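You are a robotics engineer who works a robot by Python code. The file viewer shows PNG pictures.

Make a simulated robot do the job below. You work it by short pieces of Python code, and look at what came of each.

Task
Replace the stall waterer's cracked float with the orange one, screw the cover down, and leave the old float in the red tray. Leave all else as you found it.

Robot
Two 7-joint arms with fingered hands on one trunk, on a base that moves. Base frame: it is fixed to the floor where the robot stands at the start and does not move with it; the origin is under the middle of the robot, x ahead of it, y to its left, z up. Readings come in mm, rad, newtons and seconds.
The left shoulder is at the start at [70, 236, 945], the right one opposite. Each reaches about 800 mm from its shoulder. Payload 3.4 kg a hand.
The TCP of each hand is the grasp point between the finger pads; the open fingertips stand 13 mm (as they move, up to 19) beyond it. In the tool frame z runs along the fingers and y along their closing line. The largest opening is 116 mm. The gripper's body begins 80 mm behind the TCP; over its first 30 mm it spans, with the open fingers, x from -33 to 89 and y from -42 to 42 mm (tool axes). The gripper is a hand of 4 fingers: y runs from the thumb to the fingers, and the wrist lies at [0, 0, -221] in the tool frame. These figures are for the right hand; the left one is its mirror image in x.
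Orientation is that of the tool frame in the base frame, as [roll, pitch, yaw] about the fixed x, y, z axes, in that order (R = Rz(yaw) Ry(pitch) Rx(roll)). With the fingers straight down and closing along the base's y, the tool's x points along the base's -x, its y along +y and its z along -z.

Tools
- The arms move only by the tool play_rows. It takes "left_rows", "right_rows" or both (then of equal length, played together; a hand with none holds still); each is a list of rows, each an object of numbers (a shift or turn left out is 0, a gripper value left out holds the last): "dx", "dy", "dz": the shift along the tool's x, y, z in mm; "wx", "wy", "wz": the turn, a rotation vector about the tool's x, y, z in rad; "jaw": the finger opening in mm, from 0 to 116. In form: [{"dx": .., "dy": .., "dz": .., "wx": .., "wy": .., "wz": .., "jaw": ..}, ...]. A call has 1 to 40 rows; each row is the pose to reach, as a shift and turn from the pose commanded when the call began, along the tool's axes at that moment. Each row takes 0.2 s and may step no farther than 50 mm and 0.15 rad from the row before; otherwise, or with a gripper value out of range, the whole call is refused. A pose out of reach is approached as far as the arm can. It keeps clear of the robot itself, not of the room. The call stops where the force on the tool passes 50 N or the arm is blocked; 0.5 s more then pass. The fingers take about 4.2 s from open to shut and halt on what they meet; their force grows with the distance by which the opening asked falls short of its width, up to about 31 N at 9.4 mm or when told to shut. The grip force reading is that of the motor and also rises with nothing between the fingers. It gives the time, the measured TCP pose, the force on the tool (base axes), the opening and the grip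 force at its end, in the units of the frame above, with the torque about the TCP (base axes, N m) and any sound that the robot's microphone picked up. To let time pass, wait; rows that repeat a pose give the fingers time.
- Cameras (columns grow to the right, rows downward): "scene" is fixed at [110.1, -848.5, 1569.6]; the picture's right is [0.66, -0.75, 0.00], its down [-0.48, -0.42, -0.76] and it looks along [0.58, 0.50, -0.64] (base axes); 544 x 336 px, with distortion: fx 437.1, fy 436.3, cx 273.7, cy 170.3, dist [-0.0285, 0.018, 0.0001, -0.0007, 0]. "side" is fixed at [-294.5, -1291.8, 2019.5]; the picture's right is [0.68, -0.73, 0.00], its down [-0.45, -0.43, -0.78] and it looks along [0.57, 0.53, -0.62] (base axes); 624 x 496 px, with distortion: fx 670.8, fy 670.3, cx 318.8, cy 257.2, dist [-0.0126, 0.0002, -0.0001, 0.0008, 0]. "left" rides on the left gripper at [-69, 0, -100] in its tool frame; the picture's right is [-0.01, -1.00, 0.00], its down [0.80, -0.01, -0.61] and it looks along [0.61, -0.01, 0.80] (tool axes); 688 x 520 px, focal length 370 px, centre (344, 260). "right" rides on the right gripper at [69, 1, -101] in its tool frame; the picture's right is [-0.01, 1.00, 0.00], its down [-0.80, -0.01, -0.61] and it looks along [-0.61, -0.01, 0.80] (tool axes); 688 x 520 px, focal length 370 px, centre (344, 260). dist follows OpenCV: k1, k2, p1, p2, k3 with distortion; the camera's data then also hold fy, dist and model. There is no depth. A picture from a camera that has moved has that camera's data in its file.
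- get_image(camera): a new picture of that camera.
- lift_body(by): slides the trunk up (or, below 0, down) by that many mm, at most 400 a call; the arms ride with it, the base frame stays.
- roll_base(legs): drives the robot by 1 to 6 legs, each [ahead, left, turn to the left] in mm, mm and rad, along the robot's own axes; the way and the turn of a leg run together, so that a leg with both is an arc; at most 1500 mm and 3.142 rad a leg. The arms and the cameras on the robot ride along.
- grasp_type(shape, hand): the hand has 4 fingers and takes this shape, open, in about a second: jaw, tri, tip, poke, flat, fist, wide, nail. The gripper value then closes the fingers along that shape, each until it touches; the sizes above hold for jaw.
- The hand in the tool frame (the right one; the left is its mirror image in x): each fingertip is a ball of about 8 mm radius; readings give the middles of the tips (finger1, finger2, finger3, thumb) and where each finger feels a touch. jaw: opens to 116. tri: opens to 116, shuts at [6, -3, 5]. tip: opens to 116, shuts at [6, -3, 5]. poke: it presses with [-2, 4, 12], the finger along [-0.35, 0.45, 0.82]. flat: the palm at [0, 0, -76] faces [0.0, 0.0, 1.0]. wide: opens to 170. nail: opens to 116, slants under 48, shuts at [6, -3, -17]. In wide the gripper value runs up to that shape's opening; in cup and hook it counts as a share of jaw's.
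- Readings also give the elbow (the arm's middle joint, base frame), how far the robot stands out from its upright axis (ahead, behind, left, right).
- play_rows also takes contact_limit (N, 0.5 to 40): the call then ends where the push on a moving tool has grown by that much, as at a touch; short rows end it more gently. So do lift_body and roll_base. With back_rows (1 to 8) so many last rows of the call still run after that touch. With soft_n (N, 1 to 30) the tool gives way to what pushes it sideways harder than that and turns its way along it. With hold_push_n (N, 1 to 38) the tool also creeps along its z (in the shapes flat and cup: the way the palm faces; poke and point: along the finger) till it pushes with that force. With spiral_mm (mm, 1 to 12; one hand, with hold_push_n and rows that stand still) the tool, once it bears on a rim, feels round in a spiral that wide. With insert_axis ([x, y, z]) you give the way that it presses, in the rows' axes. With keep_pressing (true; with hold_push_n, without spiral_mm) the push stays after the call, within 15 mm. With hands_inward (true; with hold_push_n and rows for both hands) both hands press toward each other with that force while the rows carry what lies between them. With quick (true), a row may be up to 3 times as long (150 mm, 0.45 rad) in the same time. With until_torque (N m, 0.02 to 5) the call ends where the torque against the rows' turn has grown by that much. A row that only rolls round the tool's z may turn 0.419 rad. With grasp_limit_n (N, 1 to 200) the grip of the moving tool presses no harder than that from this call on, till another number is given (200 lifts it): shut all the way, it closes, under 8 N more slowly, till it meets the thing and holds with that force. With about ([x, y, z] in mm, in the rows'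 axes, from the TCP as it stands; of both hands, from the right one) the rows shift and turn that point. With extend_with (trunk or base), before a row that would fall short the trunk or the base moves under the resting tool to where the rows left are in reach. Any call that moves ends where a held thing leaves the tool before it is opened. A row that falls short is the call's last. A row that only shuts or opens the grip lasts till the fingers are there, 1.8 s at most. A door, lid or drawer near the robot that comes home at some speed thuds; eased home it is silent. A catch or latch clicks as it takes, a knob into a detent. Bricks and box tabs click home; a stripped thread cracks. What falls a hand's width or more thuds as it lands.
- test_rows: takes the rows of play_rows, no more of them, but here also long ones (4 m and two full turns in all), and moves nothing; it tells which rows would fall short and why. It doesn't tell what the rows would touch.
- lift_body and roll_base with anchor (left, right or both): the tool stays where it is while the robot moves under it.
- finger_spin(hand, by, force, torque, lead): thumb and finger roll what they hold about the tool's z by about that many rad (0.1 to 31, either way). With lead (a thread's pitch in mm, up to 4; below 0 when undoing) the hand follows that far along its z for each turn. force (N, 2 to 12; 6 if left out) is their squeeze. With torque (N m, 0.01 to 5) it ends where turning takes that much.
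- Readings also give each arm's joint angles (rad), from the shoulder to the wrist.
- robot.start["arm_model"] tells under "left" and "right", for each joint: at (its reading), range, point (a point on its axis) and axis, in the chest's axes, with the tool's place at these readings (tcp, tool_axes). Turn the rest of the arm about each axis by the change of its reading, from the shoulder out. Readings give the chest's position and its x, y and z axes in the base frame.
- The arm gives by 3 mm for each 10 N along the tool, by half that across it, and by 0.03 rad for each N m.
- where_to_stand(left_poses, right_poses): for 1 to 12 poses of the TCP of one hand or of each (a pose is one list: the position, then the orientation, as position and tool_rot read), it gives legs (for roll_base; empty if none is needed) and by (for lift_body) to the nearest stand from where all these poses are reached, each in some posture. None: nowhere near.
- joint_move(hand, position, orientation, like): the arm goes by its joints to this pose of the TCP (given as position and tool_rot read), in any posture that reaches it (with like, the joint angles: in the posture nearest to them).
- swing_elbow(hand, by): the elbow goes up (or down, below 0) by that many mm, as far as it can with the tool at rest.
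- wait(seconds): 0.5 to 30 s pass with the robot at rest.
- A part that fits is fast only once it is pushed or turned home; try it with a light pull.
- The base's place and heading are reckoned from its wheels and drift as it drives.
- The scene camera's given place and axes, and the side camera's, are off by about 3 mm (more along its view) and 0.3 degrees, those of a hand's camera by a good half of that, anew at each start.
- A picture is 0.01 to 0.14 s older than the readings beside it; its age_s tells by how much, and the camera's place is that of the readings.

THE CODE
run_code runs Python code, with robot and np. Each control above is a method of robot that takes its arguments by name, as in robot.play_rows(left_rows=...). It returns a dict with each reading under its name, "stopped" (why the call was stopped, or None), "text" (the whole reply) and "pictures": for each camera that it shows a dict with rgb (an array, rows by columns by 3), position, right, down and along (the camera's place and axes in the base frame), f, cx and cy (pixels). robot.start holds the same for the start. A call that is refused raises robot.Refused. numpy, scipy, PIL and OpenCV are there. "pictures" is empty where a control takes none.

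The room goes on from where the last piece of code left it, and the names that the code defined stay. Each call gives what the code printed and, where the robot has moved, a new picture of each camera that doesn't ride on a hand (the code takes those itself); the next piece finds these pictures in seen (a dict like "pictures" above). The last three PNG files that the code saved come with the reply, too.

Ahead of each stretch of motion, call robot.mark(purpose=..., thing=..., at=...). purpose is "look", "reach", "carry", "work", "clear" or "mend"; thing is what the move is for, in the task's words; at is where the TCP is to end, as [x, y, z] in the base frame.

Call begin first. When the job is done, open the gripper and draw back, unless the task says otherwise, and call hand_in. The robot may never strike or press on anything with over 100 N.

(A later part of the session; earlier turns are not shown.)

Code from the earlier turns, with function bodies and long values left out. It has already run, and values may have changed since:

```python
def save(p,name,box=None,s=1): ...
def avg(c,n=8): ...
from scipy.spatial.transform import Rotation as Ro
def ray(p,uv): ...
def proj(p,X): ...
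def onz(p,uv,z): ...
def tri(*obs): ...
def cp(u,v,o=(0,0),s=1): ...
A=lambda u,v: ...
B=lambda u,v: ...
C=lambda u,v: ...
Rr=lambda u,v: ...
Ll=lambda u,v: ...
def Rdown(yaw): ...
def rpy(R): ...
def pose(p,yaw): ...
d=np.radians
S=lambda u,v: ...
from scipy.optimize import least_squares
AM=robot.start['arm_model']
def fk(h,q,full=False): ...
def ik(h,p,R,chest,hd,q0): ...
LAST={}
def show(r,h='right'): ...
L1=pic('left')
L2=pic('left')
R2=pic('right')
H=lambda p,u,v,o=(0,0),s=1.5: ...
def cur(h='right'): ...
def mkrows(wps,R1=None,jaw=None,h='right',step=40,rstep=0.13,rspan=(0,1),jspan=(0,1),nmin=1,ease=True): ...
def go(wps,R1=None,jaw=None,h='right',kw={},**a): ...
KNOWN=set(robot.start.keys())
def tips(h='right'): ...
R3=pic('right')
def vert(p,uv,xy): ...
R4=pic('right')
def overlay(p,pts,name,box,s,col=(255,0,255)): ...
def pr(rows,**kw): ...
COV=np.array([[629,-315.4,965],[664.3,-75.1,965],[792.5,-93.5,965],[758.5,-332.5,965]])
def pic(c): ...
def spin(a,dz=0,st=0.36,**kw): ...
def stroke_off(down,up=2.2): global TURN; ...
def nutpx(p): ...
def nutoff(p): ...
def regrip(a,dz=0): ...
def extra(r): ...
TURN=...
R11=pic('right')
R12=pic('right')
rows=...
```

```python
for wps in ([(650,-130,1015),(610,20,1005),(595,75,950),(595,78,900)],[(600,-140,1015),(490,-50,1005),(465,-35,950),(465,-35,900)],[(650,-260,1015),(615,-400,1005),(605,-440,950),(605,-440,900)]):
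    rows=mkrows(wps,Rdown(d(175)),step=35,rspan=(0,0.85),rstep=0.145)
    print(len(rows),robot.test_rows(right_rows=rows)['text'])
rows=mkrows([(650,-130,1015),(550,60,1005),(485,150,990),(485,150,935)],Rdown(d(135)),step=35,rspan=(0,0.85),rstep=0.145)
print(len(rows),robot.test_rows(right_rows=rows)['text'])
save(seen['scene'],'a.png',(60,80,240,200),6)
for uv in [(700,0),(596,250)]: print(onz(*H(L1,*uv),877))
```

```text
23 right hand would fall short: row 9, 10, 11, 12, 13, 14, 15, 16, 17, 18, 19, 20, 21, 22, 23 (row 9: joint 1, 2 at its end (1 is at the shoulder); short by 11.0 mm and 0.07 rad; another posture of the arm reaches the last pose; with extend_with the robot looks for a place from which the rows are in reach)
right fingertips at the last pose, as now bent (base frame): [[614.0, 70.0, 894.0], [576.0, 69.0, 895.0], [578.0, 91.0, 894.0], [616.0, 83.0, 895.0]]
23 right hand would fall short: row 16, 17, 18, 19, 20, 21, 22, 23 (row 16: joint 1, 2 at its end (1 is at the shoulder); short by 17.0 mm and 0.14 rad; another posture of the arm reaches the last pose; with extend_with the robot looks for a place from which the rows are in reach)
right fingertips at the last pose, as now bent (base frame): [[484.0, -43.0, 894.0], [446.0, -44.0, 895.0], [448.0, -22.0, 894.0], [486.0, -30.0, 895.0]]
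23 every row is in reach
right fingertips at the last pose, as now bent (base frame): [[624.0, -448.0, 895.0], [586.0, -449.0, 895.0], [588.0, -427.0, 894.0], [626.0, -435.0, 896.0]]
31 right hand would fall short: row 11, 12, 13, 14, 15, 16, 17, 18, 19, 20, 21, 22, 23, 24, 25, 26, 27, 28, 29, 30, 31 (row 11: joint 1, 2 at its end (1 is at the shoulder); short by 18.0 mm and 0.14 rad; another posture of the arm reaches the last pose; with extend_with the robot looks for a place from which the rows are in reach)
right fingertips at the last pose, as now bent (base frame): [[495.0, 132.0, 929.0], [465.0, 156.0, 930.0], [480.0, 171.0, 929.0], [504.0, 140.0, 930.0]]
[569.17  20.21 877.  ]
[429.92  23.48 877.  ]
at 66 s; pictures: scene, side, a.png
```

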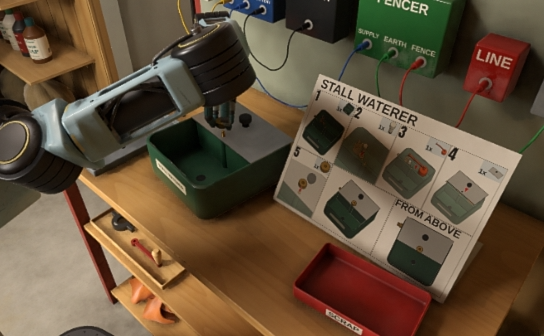

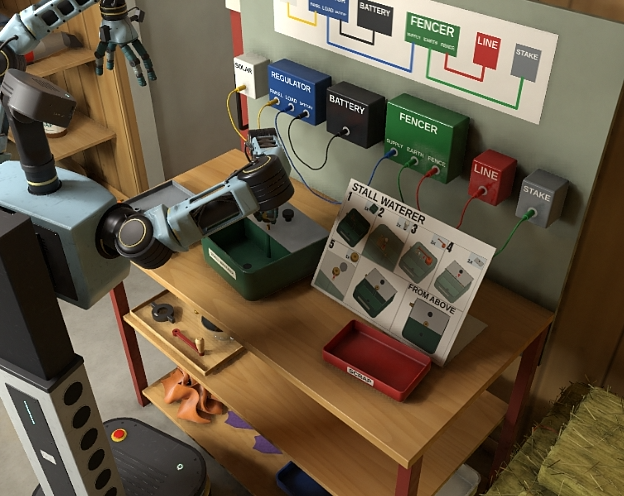

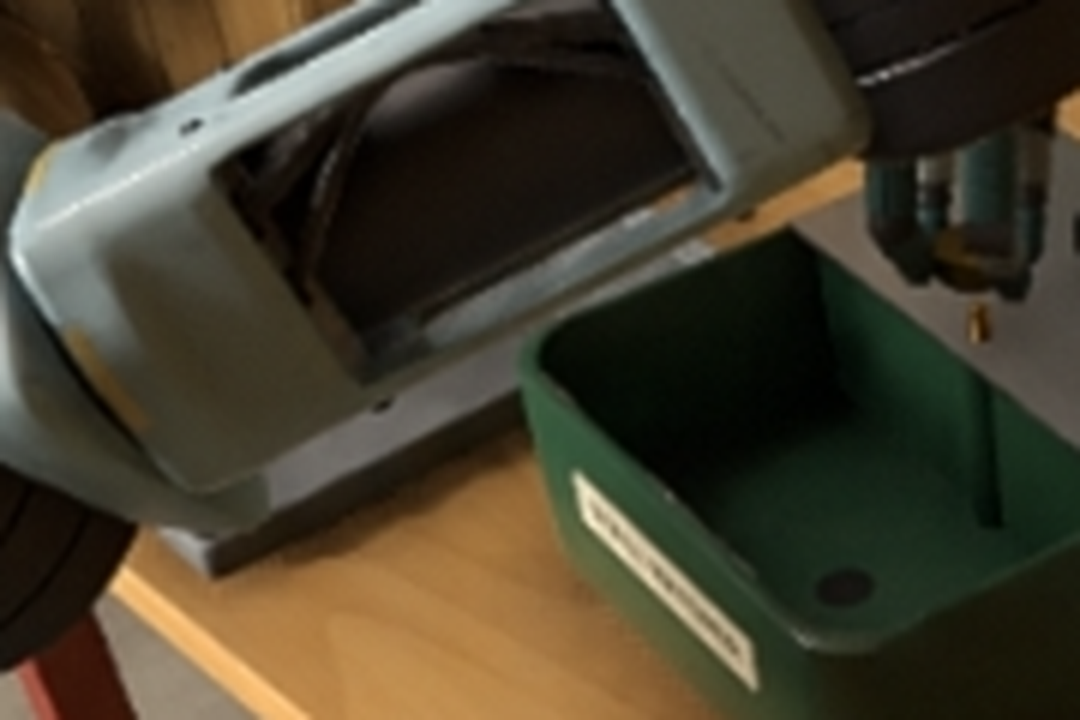

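```python
CH=np.array(LAST['chest position']);HD=0.264
def ikq(p,R,q0,fix=None,h='right'):
    Rc=Ro.from_euler('z',HD).as_matrix();pl=Rc.T@(np.array(p)-CH);Rl=Rc.T@R
    rg=np.array(AM[h]['range'])
    def f(q):
        a,b=fk(h,q);return np.r_[a-pl,300*Ro.from_matrix(b@Rl.T).as_rotvec(),0.3*(q-q0),(300*(q[fix[0]]-fix[1]) if fix else 0)]
    s=least_squares(f,np.clip(q0,rg[:,0]+1e-3,rg[:,1]-1e-3),bounds=(rg[:,0],rg[:,1]))
    return s.x,np.linalg.norm(s.fun[:6]),Rc@fk(h,s.x,True)[2][3]+CH
q=np.array(LAST['right_joint angles']);p0,R0=cur();QS={}
for q1 in np.arange(-1,2.3,0.3):
    q,e,el=ikq(p0,R0,q,(0,q1));print(q,round(e,1),el);QS[round(q1,1)]=q
for k in (1.1,1.4):
  q=QS[k];pp=p0;yy=305;print('from',k)
  for p,y in [((595,78,1005),175),((595,78,880),175),((595,78,1005),175),((729,-205,1005),172),((729,-205,985),172),((510,-432,1020),82),((510,-432,890),82),((720,-230,1020),82),((720,-230,940),82),((700,-230,1070),82),((570,-690,1050),98),((570,-690,940),98),((600,-250,1020),90),((485,150,1000),90),((485,150,940),90),((720,-230,1070),82)]:
    for t in np.linspace(0.1,1,10):
        q,e,el=ikq(pp+(np.array(p)-pp)*t,Rdown(d(yy+(y-yy)*t)),q)
    pp=np.array(p);yy=y;print(p,y,q,round(e,1),el)
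```

```text
[-1.    2.29  0.92  1.71 -1.23  1.33 -2.79] 0.0 [ 467.59 -422.47 1287.01]
[-0.7   2.57  0.44  1.71 -0.85  1.05 -2.97] 1.3 [ 450.65 -373.39 1358.3 ]
[-0.49  2.57  0.27  1.9  -0.79  0.92 -3.  ] 40.8 [ 414.05 -387.25 1388.48]
[-0.27  2.57  0.13  2.08 -0.77  0.83 -3.  ] 81.4 [ 372.59 -401.7  1410.04]
[ 0.36  0.7  -0.13  2.09 -2.23  2.01 -2.97] 93.9 [ 391.36 -425.2  1006.39]
[ 0.59  0.74 -0.33  1.94 -2.14  2.01 -2.9 ] 59.4 [ 429.27 -419.32 1037.23]
[ 0.84  0.77 -0.57  1.8  -2.02  2.01 -2.84] 25.4 [ 459.94 -412.73 1074.34]
[ 1.1   0.83 -0.86  1.71 -1.85  1.94 -2.78] 0.0 [ 478.3  -416.08 1120.6 ]
[ 1.4   0.94 -1.26  1.71 -1.65  1.75 -2.74] 0.0 [ 478.35 -433.67 1172.23]
[ 1.7   0.96 -1.65  1.71 -1.49  1.59 -2.74] 0.0 [ 475.95 -437.37 1216.18]
[ 2.    0.91 -2.03  1.71 -1.33  1.42 -2.77] 0.0 [ 471.21 -430.87 1261.94]
from 1.1
(595, 78, 1005) 175 [ 1.22 -0.02 -0.95  1.25 -2.15  1.99 -0.19] 0.0 [ 493.55 -187.48 1116.19]
(595, 78, 880) 175 [ 1.03  0.01 -1.08  1.19 -2.26  1.75 -0.24] 0.0 [ 475.83 -200.18 1064.86]
(595, 78, 1005) 175 [ 1.22 -0.02 -0.95  1.25 -2.15  1.99 -0.19] 0.0 [ 493.58 -187.51 1116.23]
(729, -205, 1005) 172 [ 1.17  0.67 -0.82  1.34 -2.02  1.95 -0.7 ] 0.0 [ 498.12 -375.91 1124.38]
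(729, -205, 985) 172 [ 1.13  0.68 -0.82  1.35 -2.03  1.91 -0.71] 0.0 [ 494.86 -378.16 1116.28]
(510, -432, 1020) 82 [ 0.81  2.16 -0.88  2.24 -1.24  1.35  0.59] 0.0 [ 230.14 -537.9  1299.57]
(510, -432, 890) 82 [ 0.64  1.98 -1.14  2.21 -1.56  1.02  0.71] 0.0 [ 276.54 -547.42 1269.81]
(720, -230, 1020) 82 [ 1.25  0.8  -0.93  1.41 -1.87  1.92  0.89] 0.0 [ 490.24 -405.96 1145.62]
(720, -230, 940) 82 [ 1.1   0.82 -0.98  1.42 -1.92  1.75  0.88] 0.0 [ 479.47 -411.97 1117.14]
(700, -230, 1070) 82 [ 1.36  0.84 -0.95  1.48 -1.77  2.01  0.96] 0.0 [ 489.9  -413.43 1168.36]
(570, -690, 1050) 98 [ 1.12  1.76 -0.99  1.09 -1.57  1.74 -0.52] 0.0 [ 302.56 -552.78 1220.76]
(570, -690, 940) 98 [ 1.05  1.76 -1.32  1.13 -1.37  1.38 -0.52] 0.0 [ 302.47 -553.42 1213.31]
(600, -250, 1020) 90 [ 1.25  1.21 -1.06  2.02 -1.58  1.81  1.05] 0.0 [ 427.98 -491.28 1169.86]
(485, 150, 1000) 90 [ 1.43 -0.15 -1.33  1.29 -1.78  1.78  1.67] 0.0 [ 485.96 -149.36 1163.72]
(485, 150, 940) 90 [ 1.33 -0.14 -1.42  1.29 -1.85  1.68  1.66] 0.0 [ 483.25 -153.81 1136.08]
(720, -230, 1070) 82 [ 1.5   0.83 -1.16  1.36 -1.69  1.91  0.91] 0.0 [ 493.69 -408.82 1192.76]
from 1.4
(595, 78, 1005) 175 [ 1.45  0.09 -1.29  1.25 -1.78  1.78 -0.1 ] 0.0 [ 511.7  -209.43 1168.41]
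(595, 78, 880) 175 [ 1.25  0.09 -1.42  1.19 -1.91  1.56 -0.14] 0.0 [ 500.92 -211.69 1113.39]
(595, 78, 1005) 175 [ 1.45  0.09 -1.29  1.25 -1.78  1.78 -0.1 ] 0.0 [ 511.7  -209.44 1168.44]
(729, -205, 1005) 172 [ 1.4   0.78 -1.21  1.34 -1.75  1.78 -0.64] 0.0 [ 498.48 -395.99 1168.88]
(729, -205, 985) 172 [ 1.37  0.78 -1.22  1.35 -1.76  1.74 -0.64] 0.0 [ 496.94 -397.47 1161.38]
(510, -432, 1020) 82 [ 1.29  2.02 -1.19  2.24 -1.4   1.59  0.65] 0.0 [ 231.95 -556.5  1231.01]
(510, -432, 890) 82 [ 1.13  1.93 -1.52  2.21 -1.66  1.19  0.7 ] 0.0 [ 256.94 -557.49 1226.02]
(720, -230, 1020) 82 [ 1.49  0.88 -1.3   1.41 -1.66  1.76  0.92] 0.0 [ 487.8  -419.54 1185.86]
(720, -230, 940) 82 [ 1.35  0.89 -1.35  1.42 -1.71  1.59  0.92] 0.0 [ 483.58 -422.41 1158.46]
(700, -230, 1070) 82 [ 1.56  0.9  -1.26  1.48 -1.6   1.87  0.98] 0.0 [ 484.17 -425.85 1202.04]
(570, -690, 1050) 98 [ 1.48  1.73 -1.23  1.09 -1.68  1.8  -0.52] 0.0 [ 305.68 -553.19 1205.53]
(570, -690, 940) 98 [ 1.38  1.75 -1.55  1.13 -1.47  1.44 -0.51] 0.0 [ 299.53 -554.61 1199.29]
(600, -250, 1020) 90 [ 1.51  1.24 -1.36  2.02 -1.52  1.72  1.05] 0.0 [ 425.12 -495.18 1194.15]
(485, 150, 1000) 90 [ 1.56 -0.13 -1.48  1.29 -1.6   1.66  1.68] 0.0 [ 490.34 -153.71 1195.31]
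(485, 150, 940) 90 [ 1.47 -0.12 -1.56  1.29 -1.67  1.56  1.68] 0.0 [ 489.4  -154.78 1167.37]
(720, -230, 1070) 82 [ 1.66  0.86 -1.41  1.36 -1.56  1.81  0.91] 0.0 [ 489.23 -415.15 1217.99]
at 66 s; pictures: none, as the robot has not moved
```

```python
NP=np.array([455.,-512.])
wps=[(610,-285,1012),(510,-440,990),(460,-505,935),(*NP,892)]
a=dict(step=36,rspan=(0,0.92),rstep=0.145)
t=robot.test_rows(right_rows=mkrows(wps,Rdown(d(180)),**a))['text'];print(t)
if t.startswith('every'):
    robot.mark(purpose='carry',thing="the cover's thumb nut",at=[*NP,877])
    r=go(wps,Rdown(d(180)),**a);print(r['right_joint angles'])
    if not r['stopped']:
        r=go([(*NP,868)],Rdown(d(180)),step=3.5,ease=False,kw=dict(contact_limit=3))
    R13=pic('right');save(R13,'a.png',s=1.5)
```

```text
every row is in reach
right fingertips at the last pose, as now bent (base frame): [[475.0, -519.0, 886.0], [437.0, -523.0, 887.0], [437.0, -501.0, 886.0], [476.0, -506.0, 887.0]]
t 70.4 stop: None | pos [456.8, -512.8, 890.9] rot [-3.14, 0.004, 0.001] F [0.3, -0.6, -1.0] T [-0.02, 0.01, -0.02] open 5.7 grip 14.1
   extra {'right_touch': [[14.8, 2.4, 3.6], [-13.9, 5.8, 3.3], [-13.5, -9.8, 3.8], None]}
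[-0.913, 0.682, 1.03, 2.18, -2.03, 1.782, -1.497]
t 72.4 stop: stopped in row 7 (right hand): the force on the tool changed by as much as was asked; the commanded pose now lies on the row's line, as far along as the tool got | pos [453.5, -511.8, 873.3] rot [3.136, 0.001, -0.002] F [-0.8, 0.2, 0.2] T [-0.02, 0.0, 0.02] open 5.8 grip 13.9
   extra {'right_touch': [[15.9, 2.3, 4.4], [-14.0, 5.3, 2.9], [-14.1, -8.7, 4.0], None]}
at 72 s; pictures: scene, side, a.png
```

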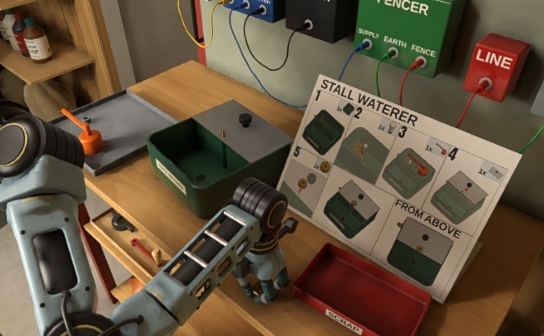

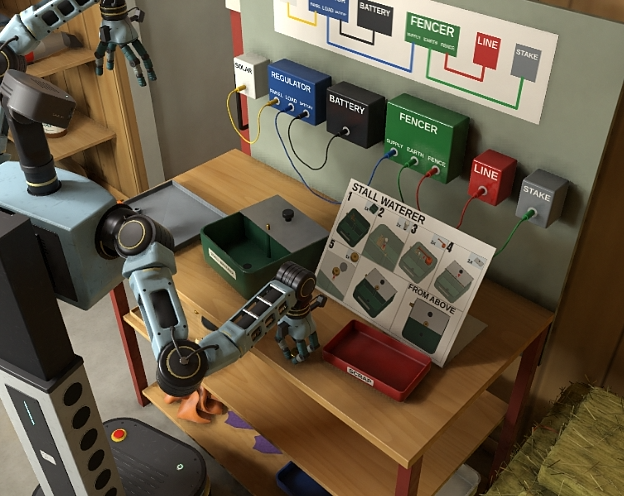

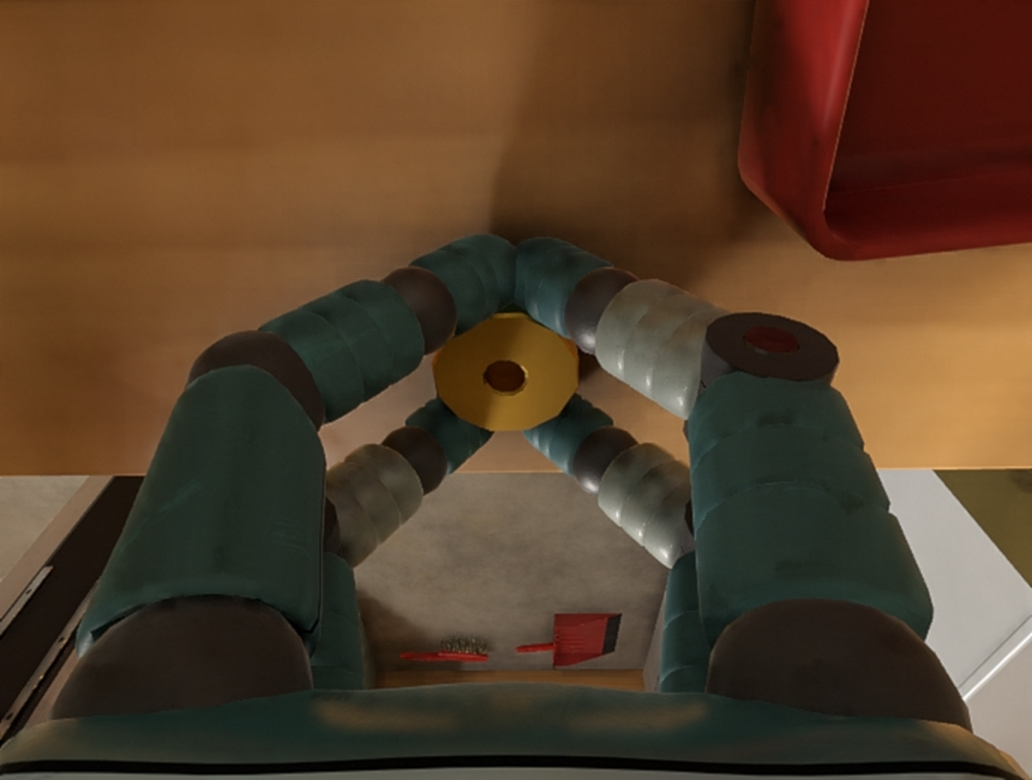

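```python
NUTSET=cur()[0].copy()
KN=np.array([728.5,-205.])
wps=[(*NUTSET[:2],895),(480,-480,965),(600,-330,1022),(700,-225,1022),(*KN,1008)]
a=dict(step=38)
t=robot.test_rows(right_rows=mkrows(wps,Rdown(d(172)),**a))['text'];print(t)
robot.mark(purpose='clear',thing="the cover's thumb nut",at=[*NUTSET[:2],895])
r=pr([dict(jaw=32)])
R14=pic('right');save(R14,'b.png',(220,130,470,320),4)
if t.startswith('every'):
    robot.mark(purpose='reach',thing="the cover",at=[*KN,985])
    r=go(wps,Rdown(d(172)),**a);print(r['right_joint angles'],r['right_elbow'])
    R15=pic('right');overlay(R15,np.vstack([COV,[*KN,987],[662.5,-195.5,975]]),'a.png',(0,0,688,520),1.5)
```

```text
every row is in reach
right fingertips at the last pose, as now bent (base frame): [[746.0, -214.0, 1006.0], [708.0, -211.0, 1007.0], [711.0, -190.0, 1006.0], [749.0, -202.0, 1007.0]]
t 73.9 stop: None | pos [453.6, -511.8, 873.3] rot [3.136, 0.0, -0.002] F [0.1, 0.0, -0.8] T [0.02, 0.02, -0.01] open 26.9 grip 0.1
   extra {'left_mean force': [0.21, -0.03, -0.08], 'right_mean force': [-0.32, -0.23, 0.29], 'right_touch': [None, [-11.7, 9.7, 1.5], None, None]}
t 78.3 stop: None | pos [727.7, -204.6, 1011.3] rot [-3.138, 0.002, -0.14] F [0.8, -0.5, 0.1] T [0.01, -0.04, 0.01] open 32.9 grip 0.1
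[-1.051, 2.45, 0.866, 1.349, -1.096, 1.335, -0.709] [485.7, -384.5, 1289.9]
at 78 s; pictures: scene, side, b.png, a.png
```

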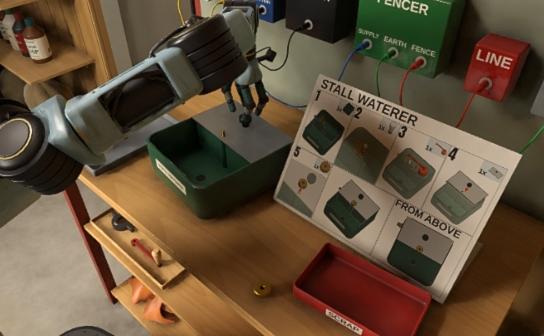

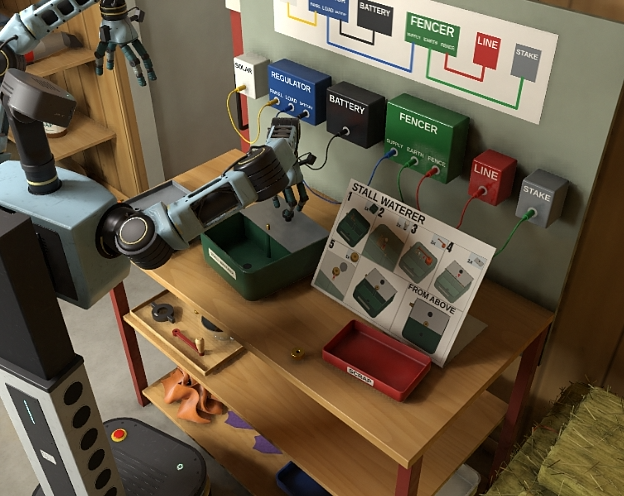

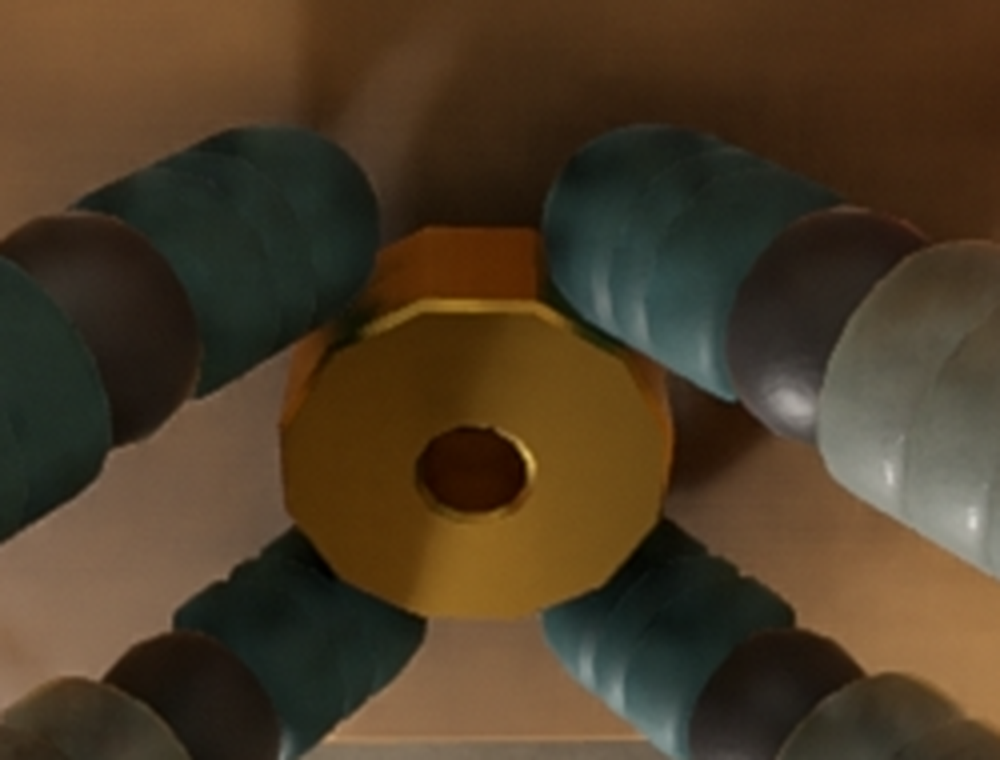

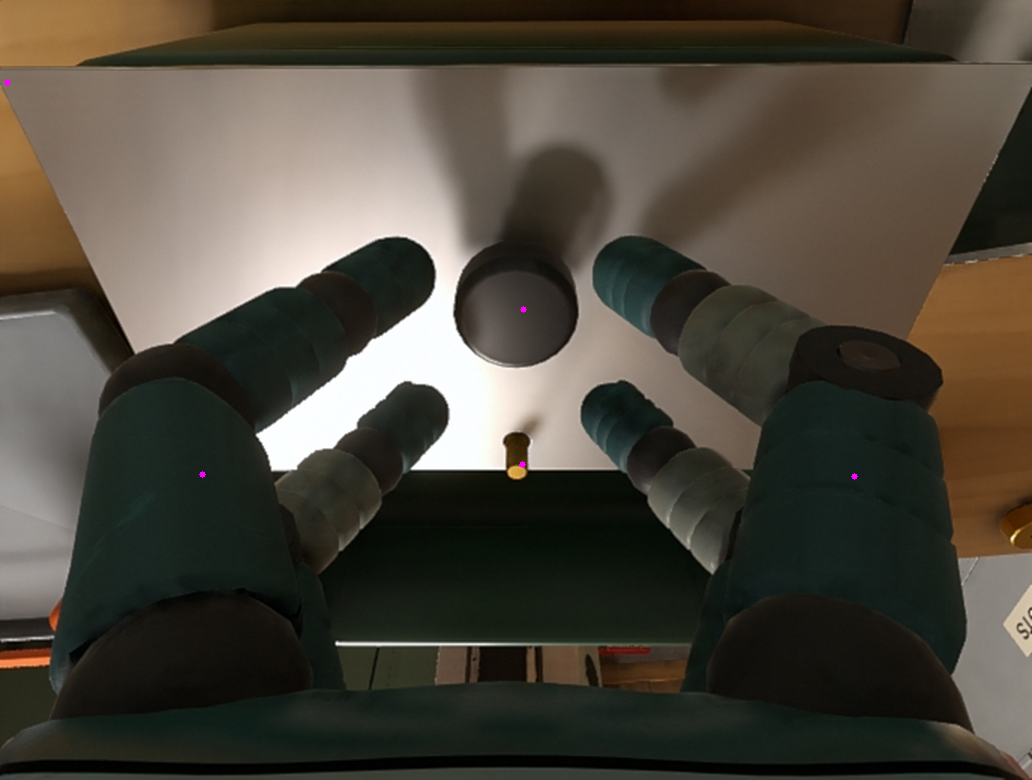

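```python
print('knob',tri(H(R2,308,775,(390,260),7),H(R3,424,436),H(R4,581,520),H(R15,516,315)),tri(H(R4,581,520),H(R15,516,315)))
print('stud top',vert(*H(R15,517,472),(662.5,-195.5)),'base',vert(*H(R15,516.5,440),(662.5,-195.5)))
for z in (986,988,990): print(z,onz(*H(R15,454,312),z),onz(*H(R15,578,312),z),onz(*H(R15,516,367),z))
print(onz(*H(R15,516,66),965),onz(*H(R15,516,471),965))
save(R15,'a.png',(290,150,400,330),5)
print({k:v for k,v in R15.items() if k!='rgb'})
```

```text
knob (array([ 727.41, -204.74,  986.66]), [2.1, 1.6, 1.6, 1.8]) (array([ 726.41, -204.46,  986.76]), [1.5, 1.5])
stud top [ 662.75 -193.85  978.61] base [ 662.79 -193.62  962.77]
986 [ 729.52 -187.54  986.  ] [ 724.99 -218.69  986.  ] [ 710.41 -200.62  986.  ]
988 [ 730.59 -187.96  988.  ] [ 726.14 -218.61  988.  ] [ 711.8  -200.84  988.  ]
990 [ 731.67 -188.39  990.  ] [ 727.29 -218.54  990.  ] [ 713.18 -201.06  990.  ]
[ 778.44 -210.6   965.  ] [ 649.51 -191.48  965.  ]
{'position': array([ 796.2, -214. , 1110.1]), 'right': array([-0.15, -0.99, -0.  ]), 'down': array([-0.79,  0.11,  0.61]), 'along': array([-0.6 ,  0.09, -0.79]), 'f': 370.3, 'cx': 344.0, 'cy': 260.0, 'age_s': 0.043, 'rd': {'stopped': None, 'taken': ''}}
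at 78 s; pictures: a.png
```

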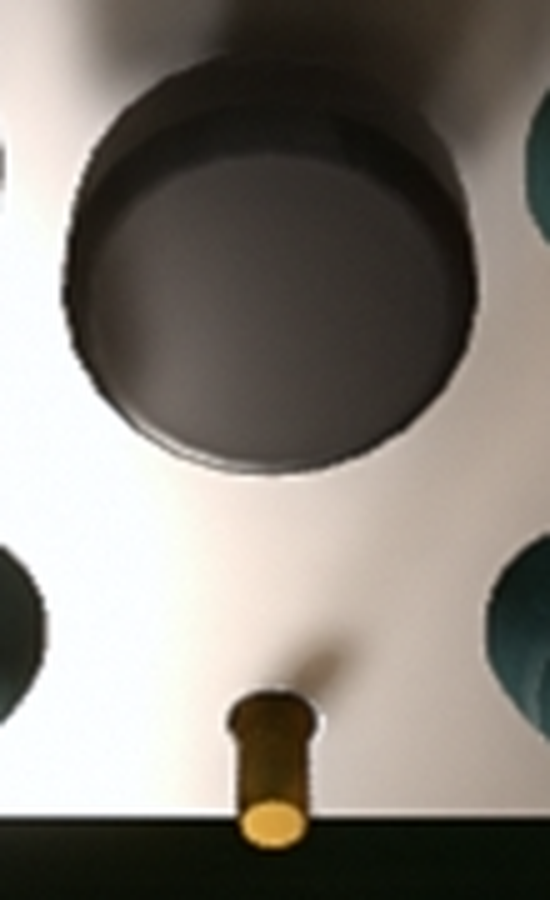

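```python
r=pr([dict(dx=-0.3*f,dy=0.8*f,dz=24*f,jaw=32-6*f) for f in (0.25,0.6,0.87,1)])
R16=pic('right');save(R16,'b.png',(220,130,470,380),4)
```

```text
t 79.6 stop: None | pos [727.8, -205.8, 986.2] rot [-3.137, -0.002, -0.136] F [0.0, -0.4, 0.4] T [-0.04, 0.0, -0.03] open 24.7 grip 0.0
at 80 s; pictures: scene, side, b.png
```

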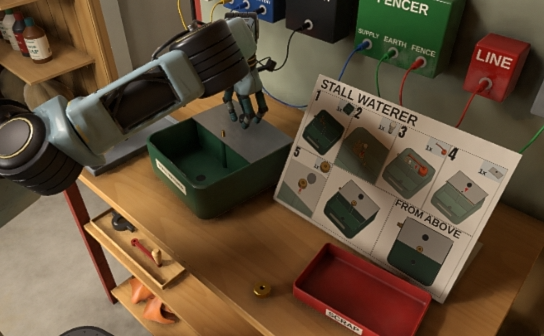

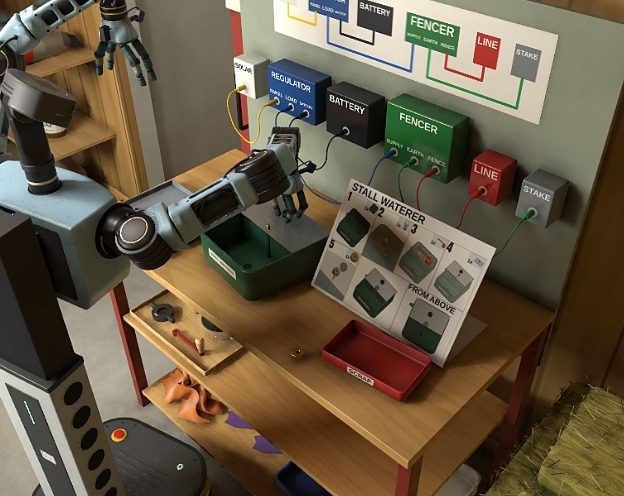

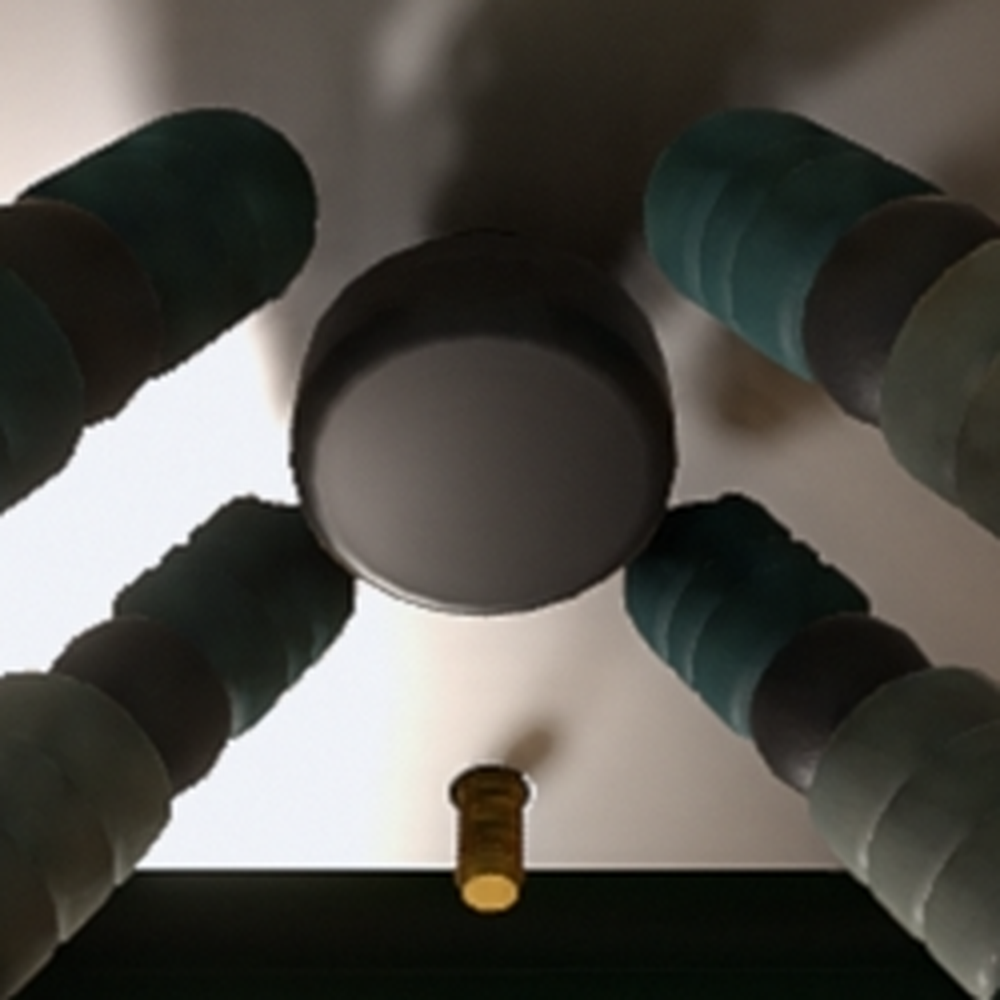

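```python
r=pr([dict(jaw=0)],grasp_limit_n=18)
COVG=cur();R17=pic('right');save(R17,'b.png',(220,130,470,380),4)
robot.mark(purpose='carry',thing="the cover",at=[510,-385,884])
r=pr([dict(dz=-z) for z in (3,8,13,18,23,28)],contact_limit=9)
R18=pic('right');save(R18,'c.png',(220,130,470,380),4);save(R18,'a.png',s=1.5)
```

```text
t 81.3 stop: None | pos [728.5, -205.8, 986.5] rot [-3.137, 0.0, -0.136] F [-1.1, -1.1, 0.2] T [0.03, 0.01, 0.0] open 3.4 grip 13.2
   extra {'left_mean force': [0.11, -0.19, -0.06], 'right_mean force': [0.29, -0.12, 0.14], 'right_touch': [[16.8, 2.6, 4.6], [-14.7, 6.1, 3.8], [-14.0, -9.0, 3.6], [16.8, -2.2, 4.0]]}
t 83.0 stop: None | pos [727.9, -204.8, 1013.8] rot [-3.137, -0.004, -0.138] F [-0.3, -0.4, -4.2] T [-0.03, -0.05, 0.0] open 1.8 grip 18.1
   extra {'right_touch': [[16.0, 2.4, 3.7], [-14.1, 5.3, 4.4], [-13.4, -8.2, 4.1], [17.6, -1.9, 3.6]]}
at 83 s; pictures: scene, side, b.png, c.png, a.png
```

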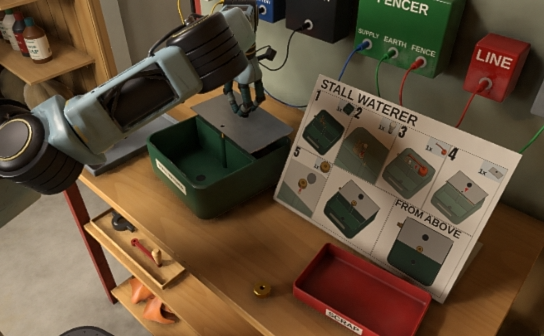

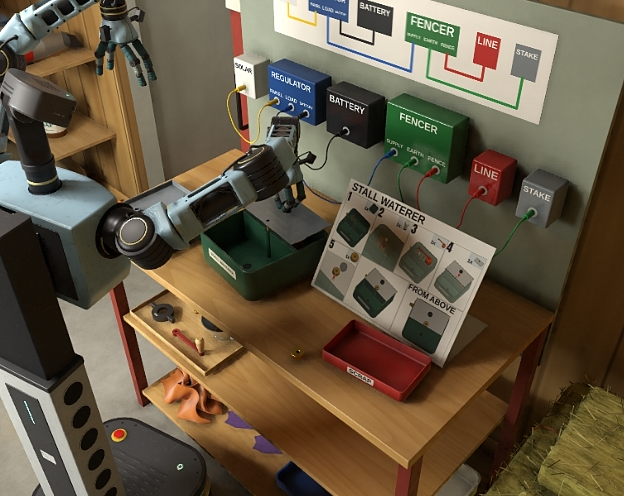

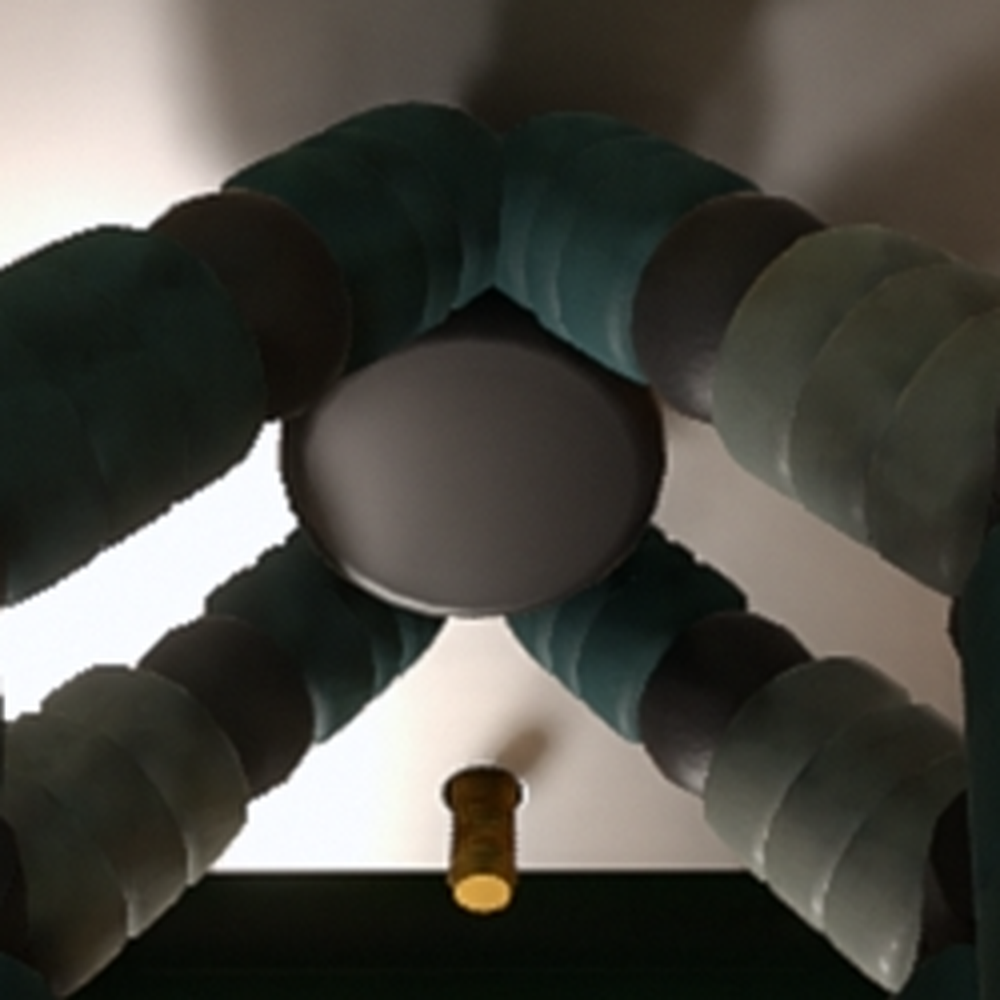

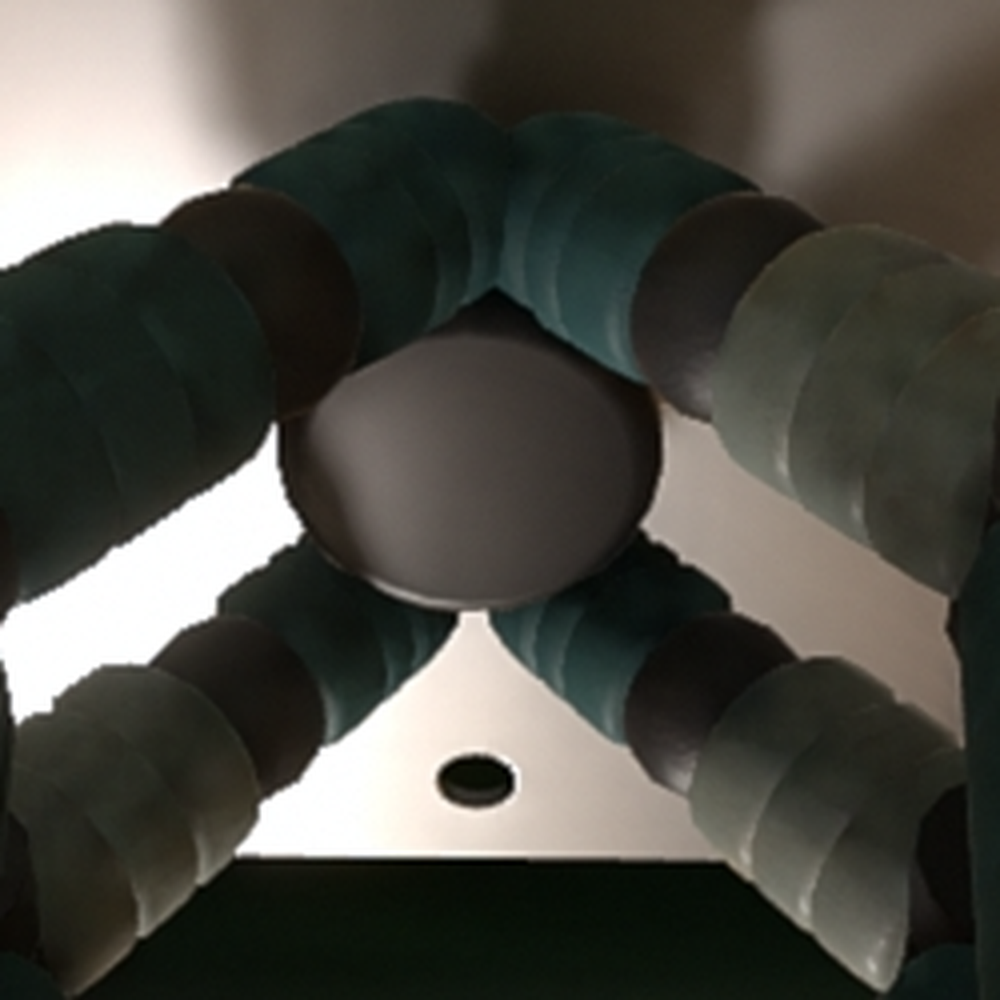

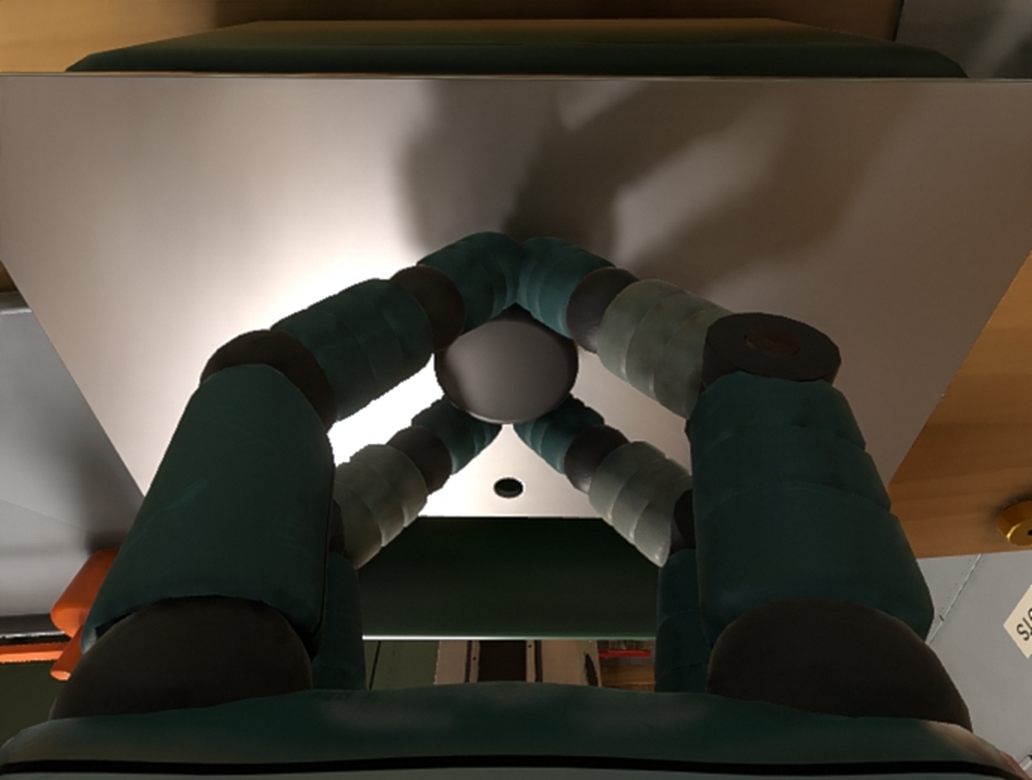

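```python
CP=np.array([520.,-412.])
wps=[(690,-228,1025),(600,-310,1025),(535,-400,1015),(*CP,985),(*CP,915)]
a=dict(step=24,rspan=(0,0.66),rstep=0.13)
rows=mkrows(wps,Rdown(d(82)),**a)
t=robot.test_rows(right_rows=rows)['text'];print(len(rows),t)
if t.startswith('every'):
    robot.mark(purpose='carry',thing="the cover",at=[*CP,885])
    r=go(wps,Rdown(d(82)),**a);print(r['right_joint angles'],r['right_elbow'])
    R19=pic('right');save(R19,'b.png',s=1.5)
    if not r['stopped']:
        r=go([(*CP,878)],Rdown(d(82)),step=4.5,ease=False,kw=dict(contact_limit=5))
    R20=pic('right');save(R20,'a.png',s=1.5)
    save(pic('side'),'c.png',(190,170,350,310),6)
```

```text
23 every row is in reach
right fingertips at the last pose, as now bent (base frame): [[512.0, -431.0, 911.0], [516.0, -393.0, 912.0], [533.0, -396.0, 912.0], [521.0, -434.0, 912.0]]
t 88.2 stop: None | pos [519.2, -413.9, 916.5] rot [3.14, 0.001, -1.71] F [-0.7, -0.5, -4.1] T [-0.08, 0.02, -0.01] open 1.8 grip 17.7
   extra {'right_touch': [[15.7, 2.2, 3.7], [-14.1, 4.8, 4.2], [-14.4, -7.9, 3.7], [16.6, -1.7, 4.0]]}
[-0.801, 1.063, 0.794, 2.239, -1.89, 1.726, 0.679] [244.8, -543.6, 1100.1]
t 90.1 stop: stopped in row 7 (right hand): the force on the tool changed by as much as was asked; the commanded pose now lies on the row's line, as far along as the tool got | pos [520.9, -413.5, 896.3] rot [-3.141, 0.003, -1.71] F [0.1, -0.3, -2.5] T [-0.03, -0.02, 0.0] open 1.8 grip 17.8
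   extra {'right_touch': [[16.2, 3.0, 3.4], [-14.6, 4.1, 4.0], [-13.5, -8.5, 3.9], [16.8, -2.0, 4.0]]}
at 90 s; pictures: scene, side, b.png, a.png, c.png
```

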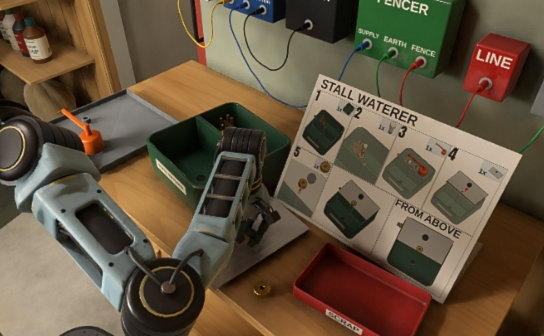

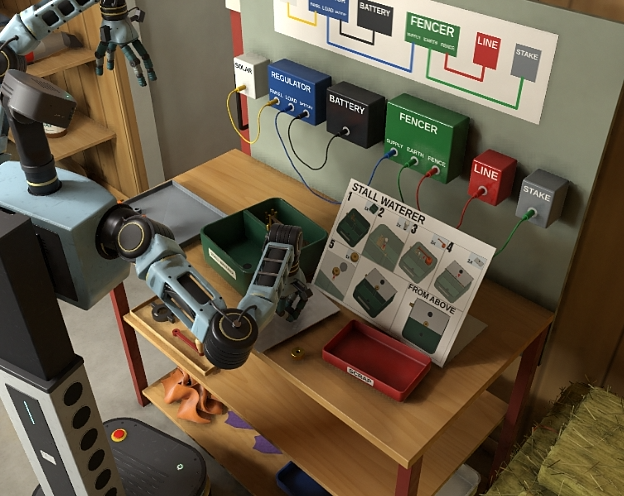

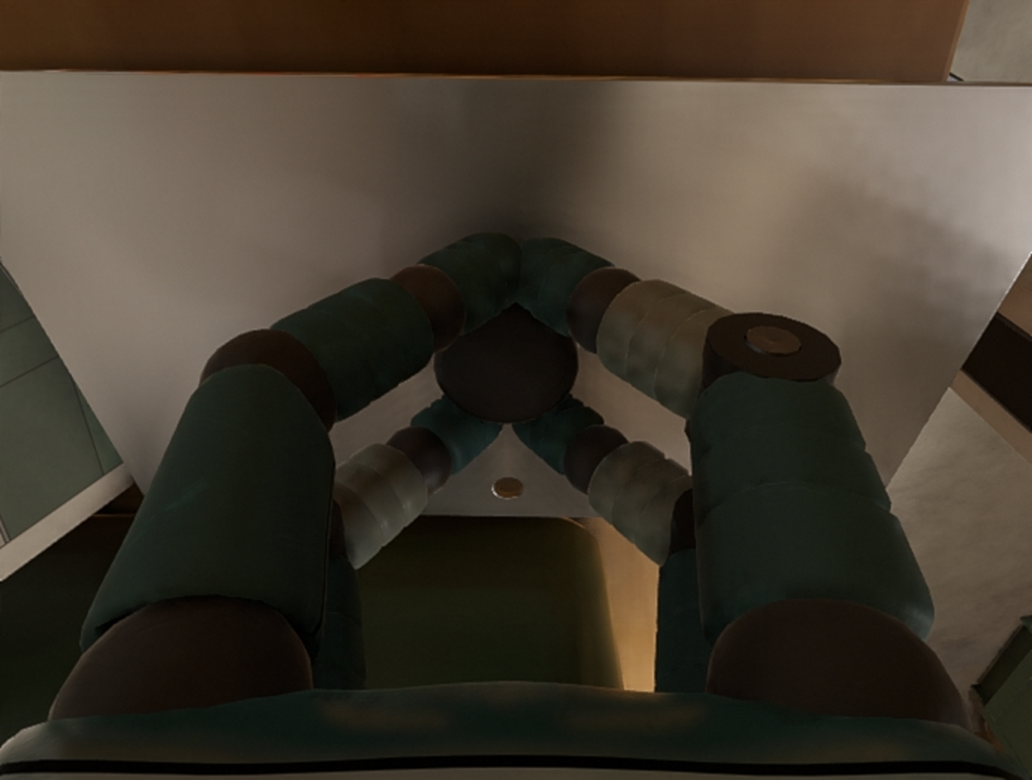

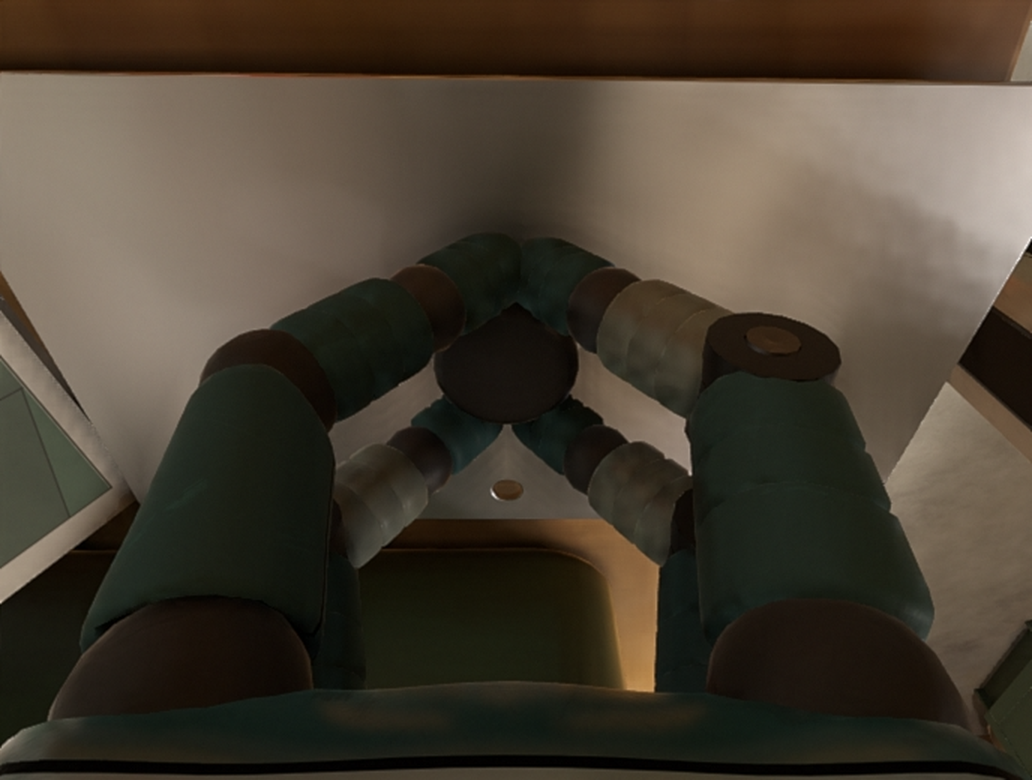

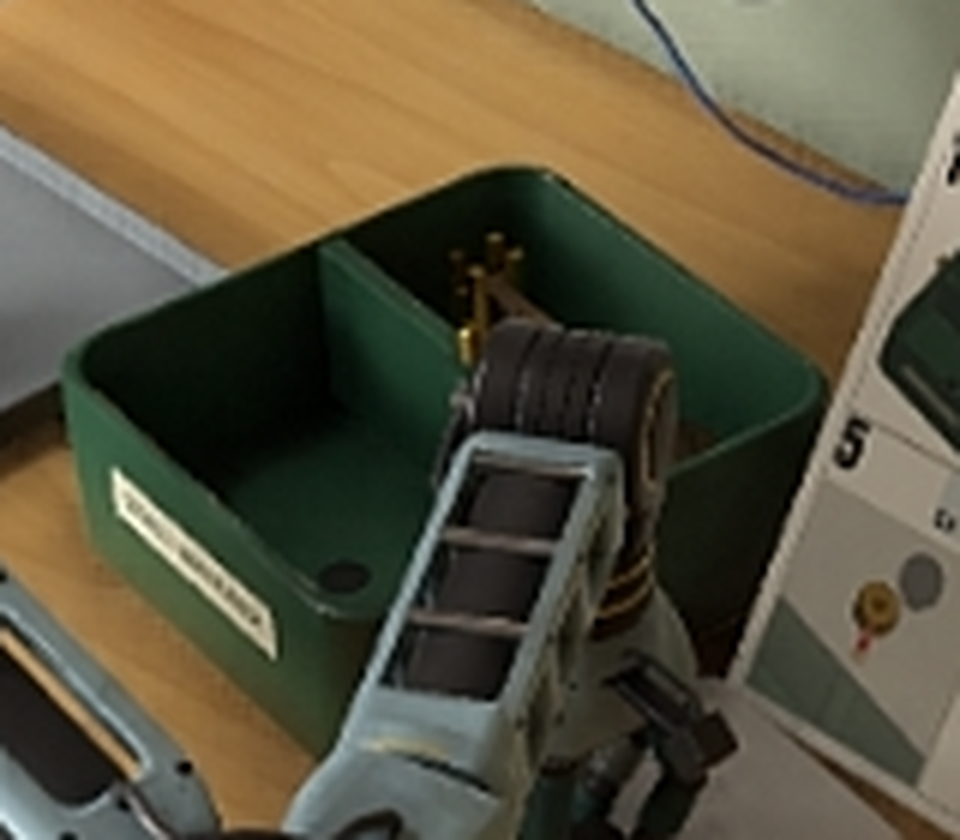

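```python
save(pic('scene'),'a.png',(195,185,335,315),7)
save(pic('side'),'b.png',(235,265,365,380),7)
print(onz(*H(R20,0,270),875),onz(*H(R20,138,498),875),onz(*H(R20,138,503),860),onz(*H(R20,0,308),860))
```

```text
[ 640.82 -441.86  875.  ] [ 653.08 -362.35  875.  ] [ 672.07 -345.29  860.  ] [ 664.91 -426.65  860.  ]
at 90 s; pictures: a.png, b.png
```

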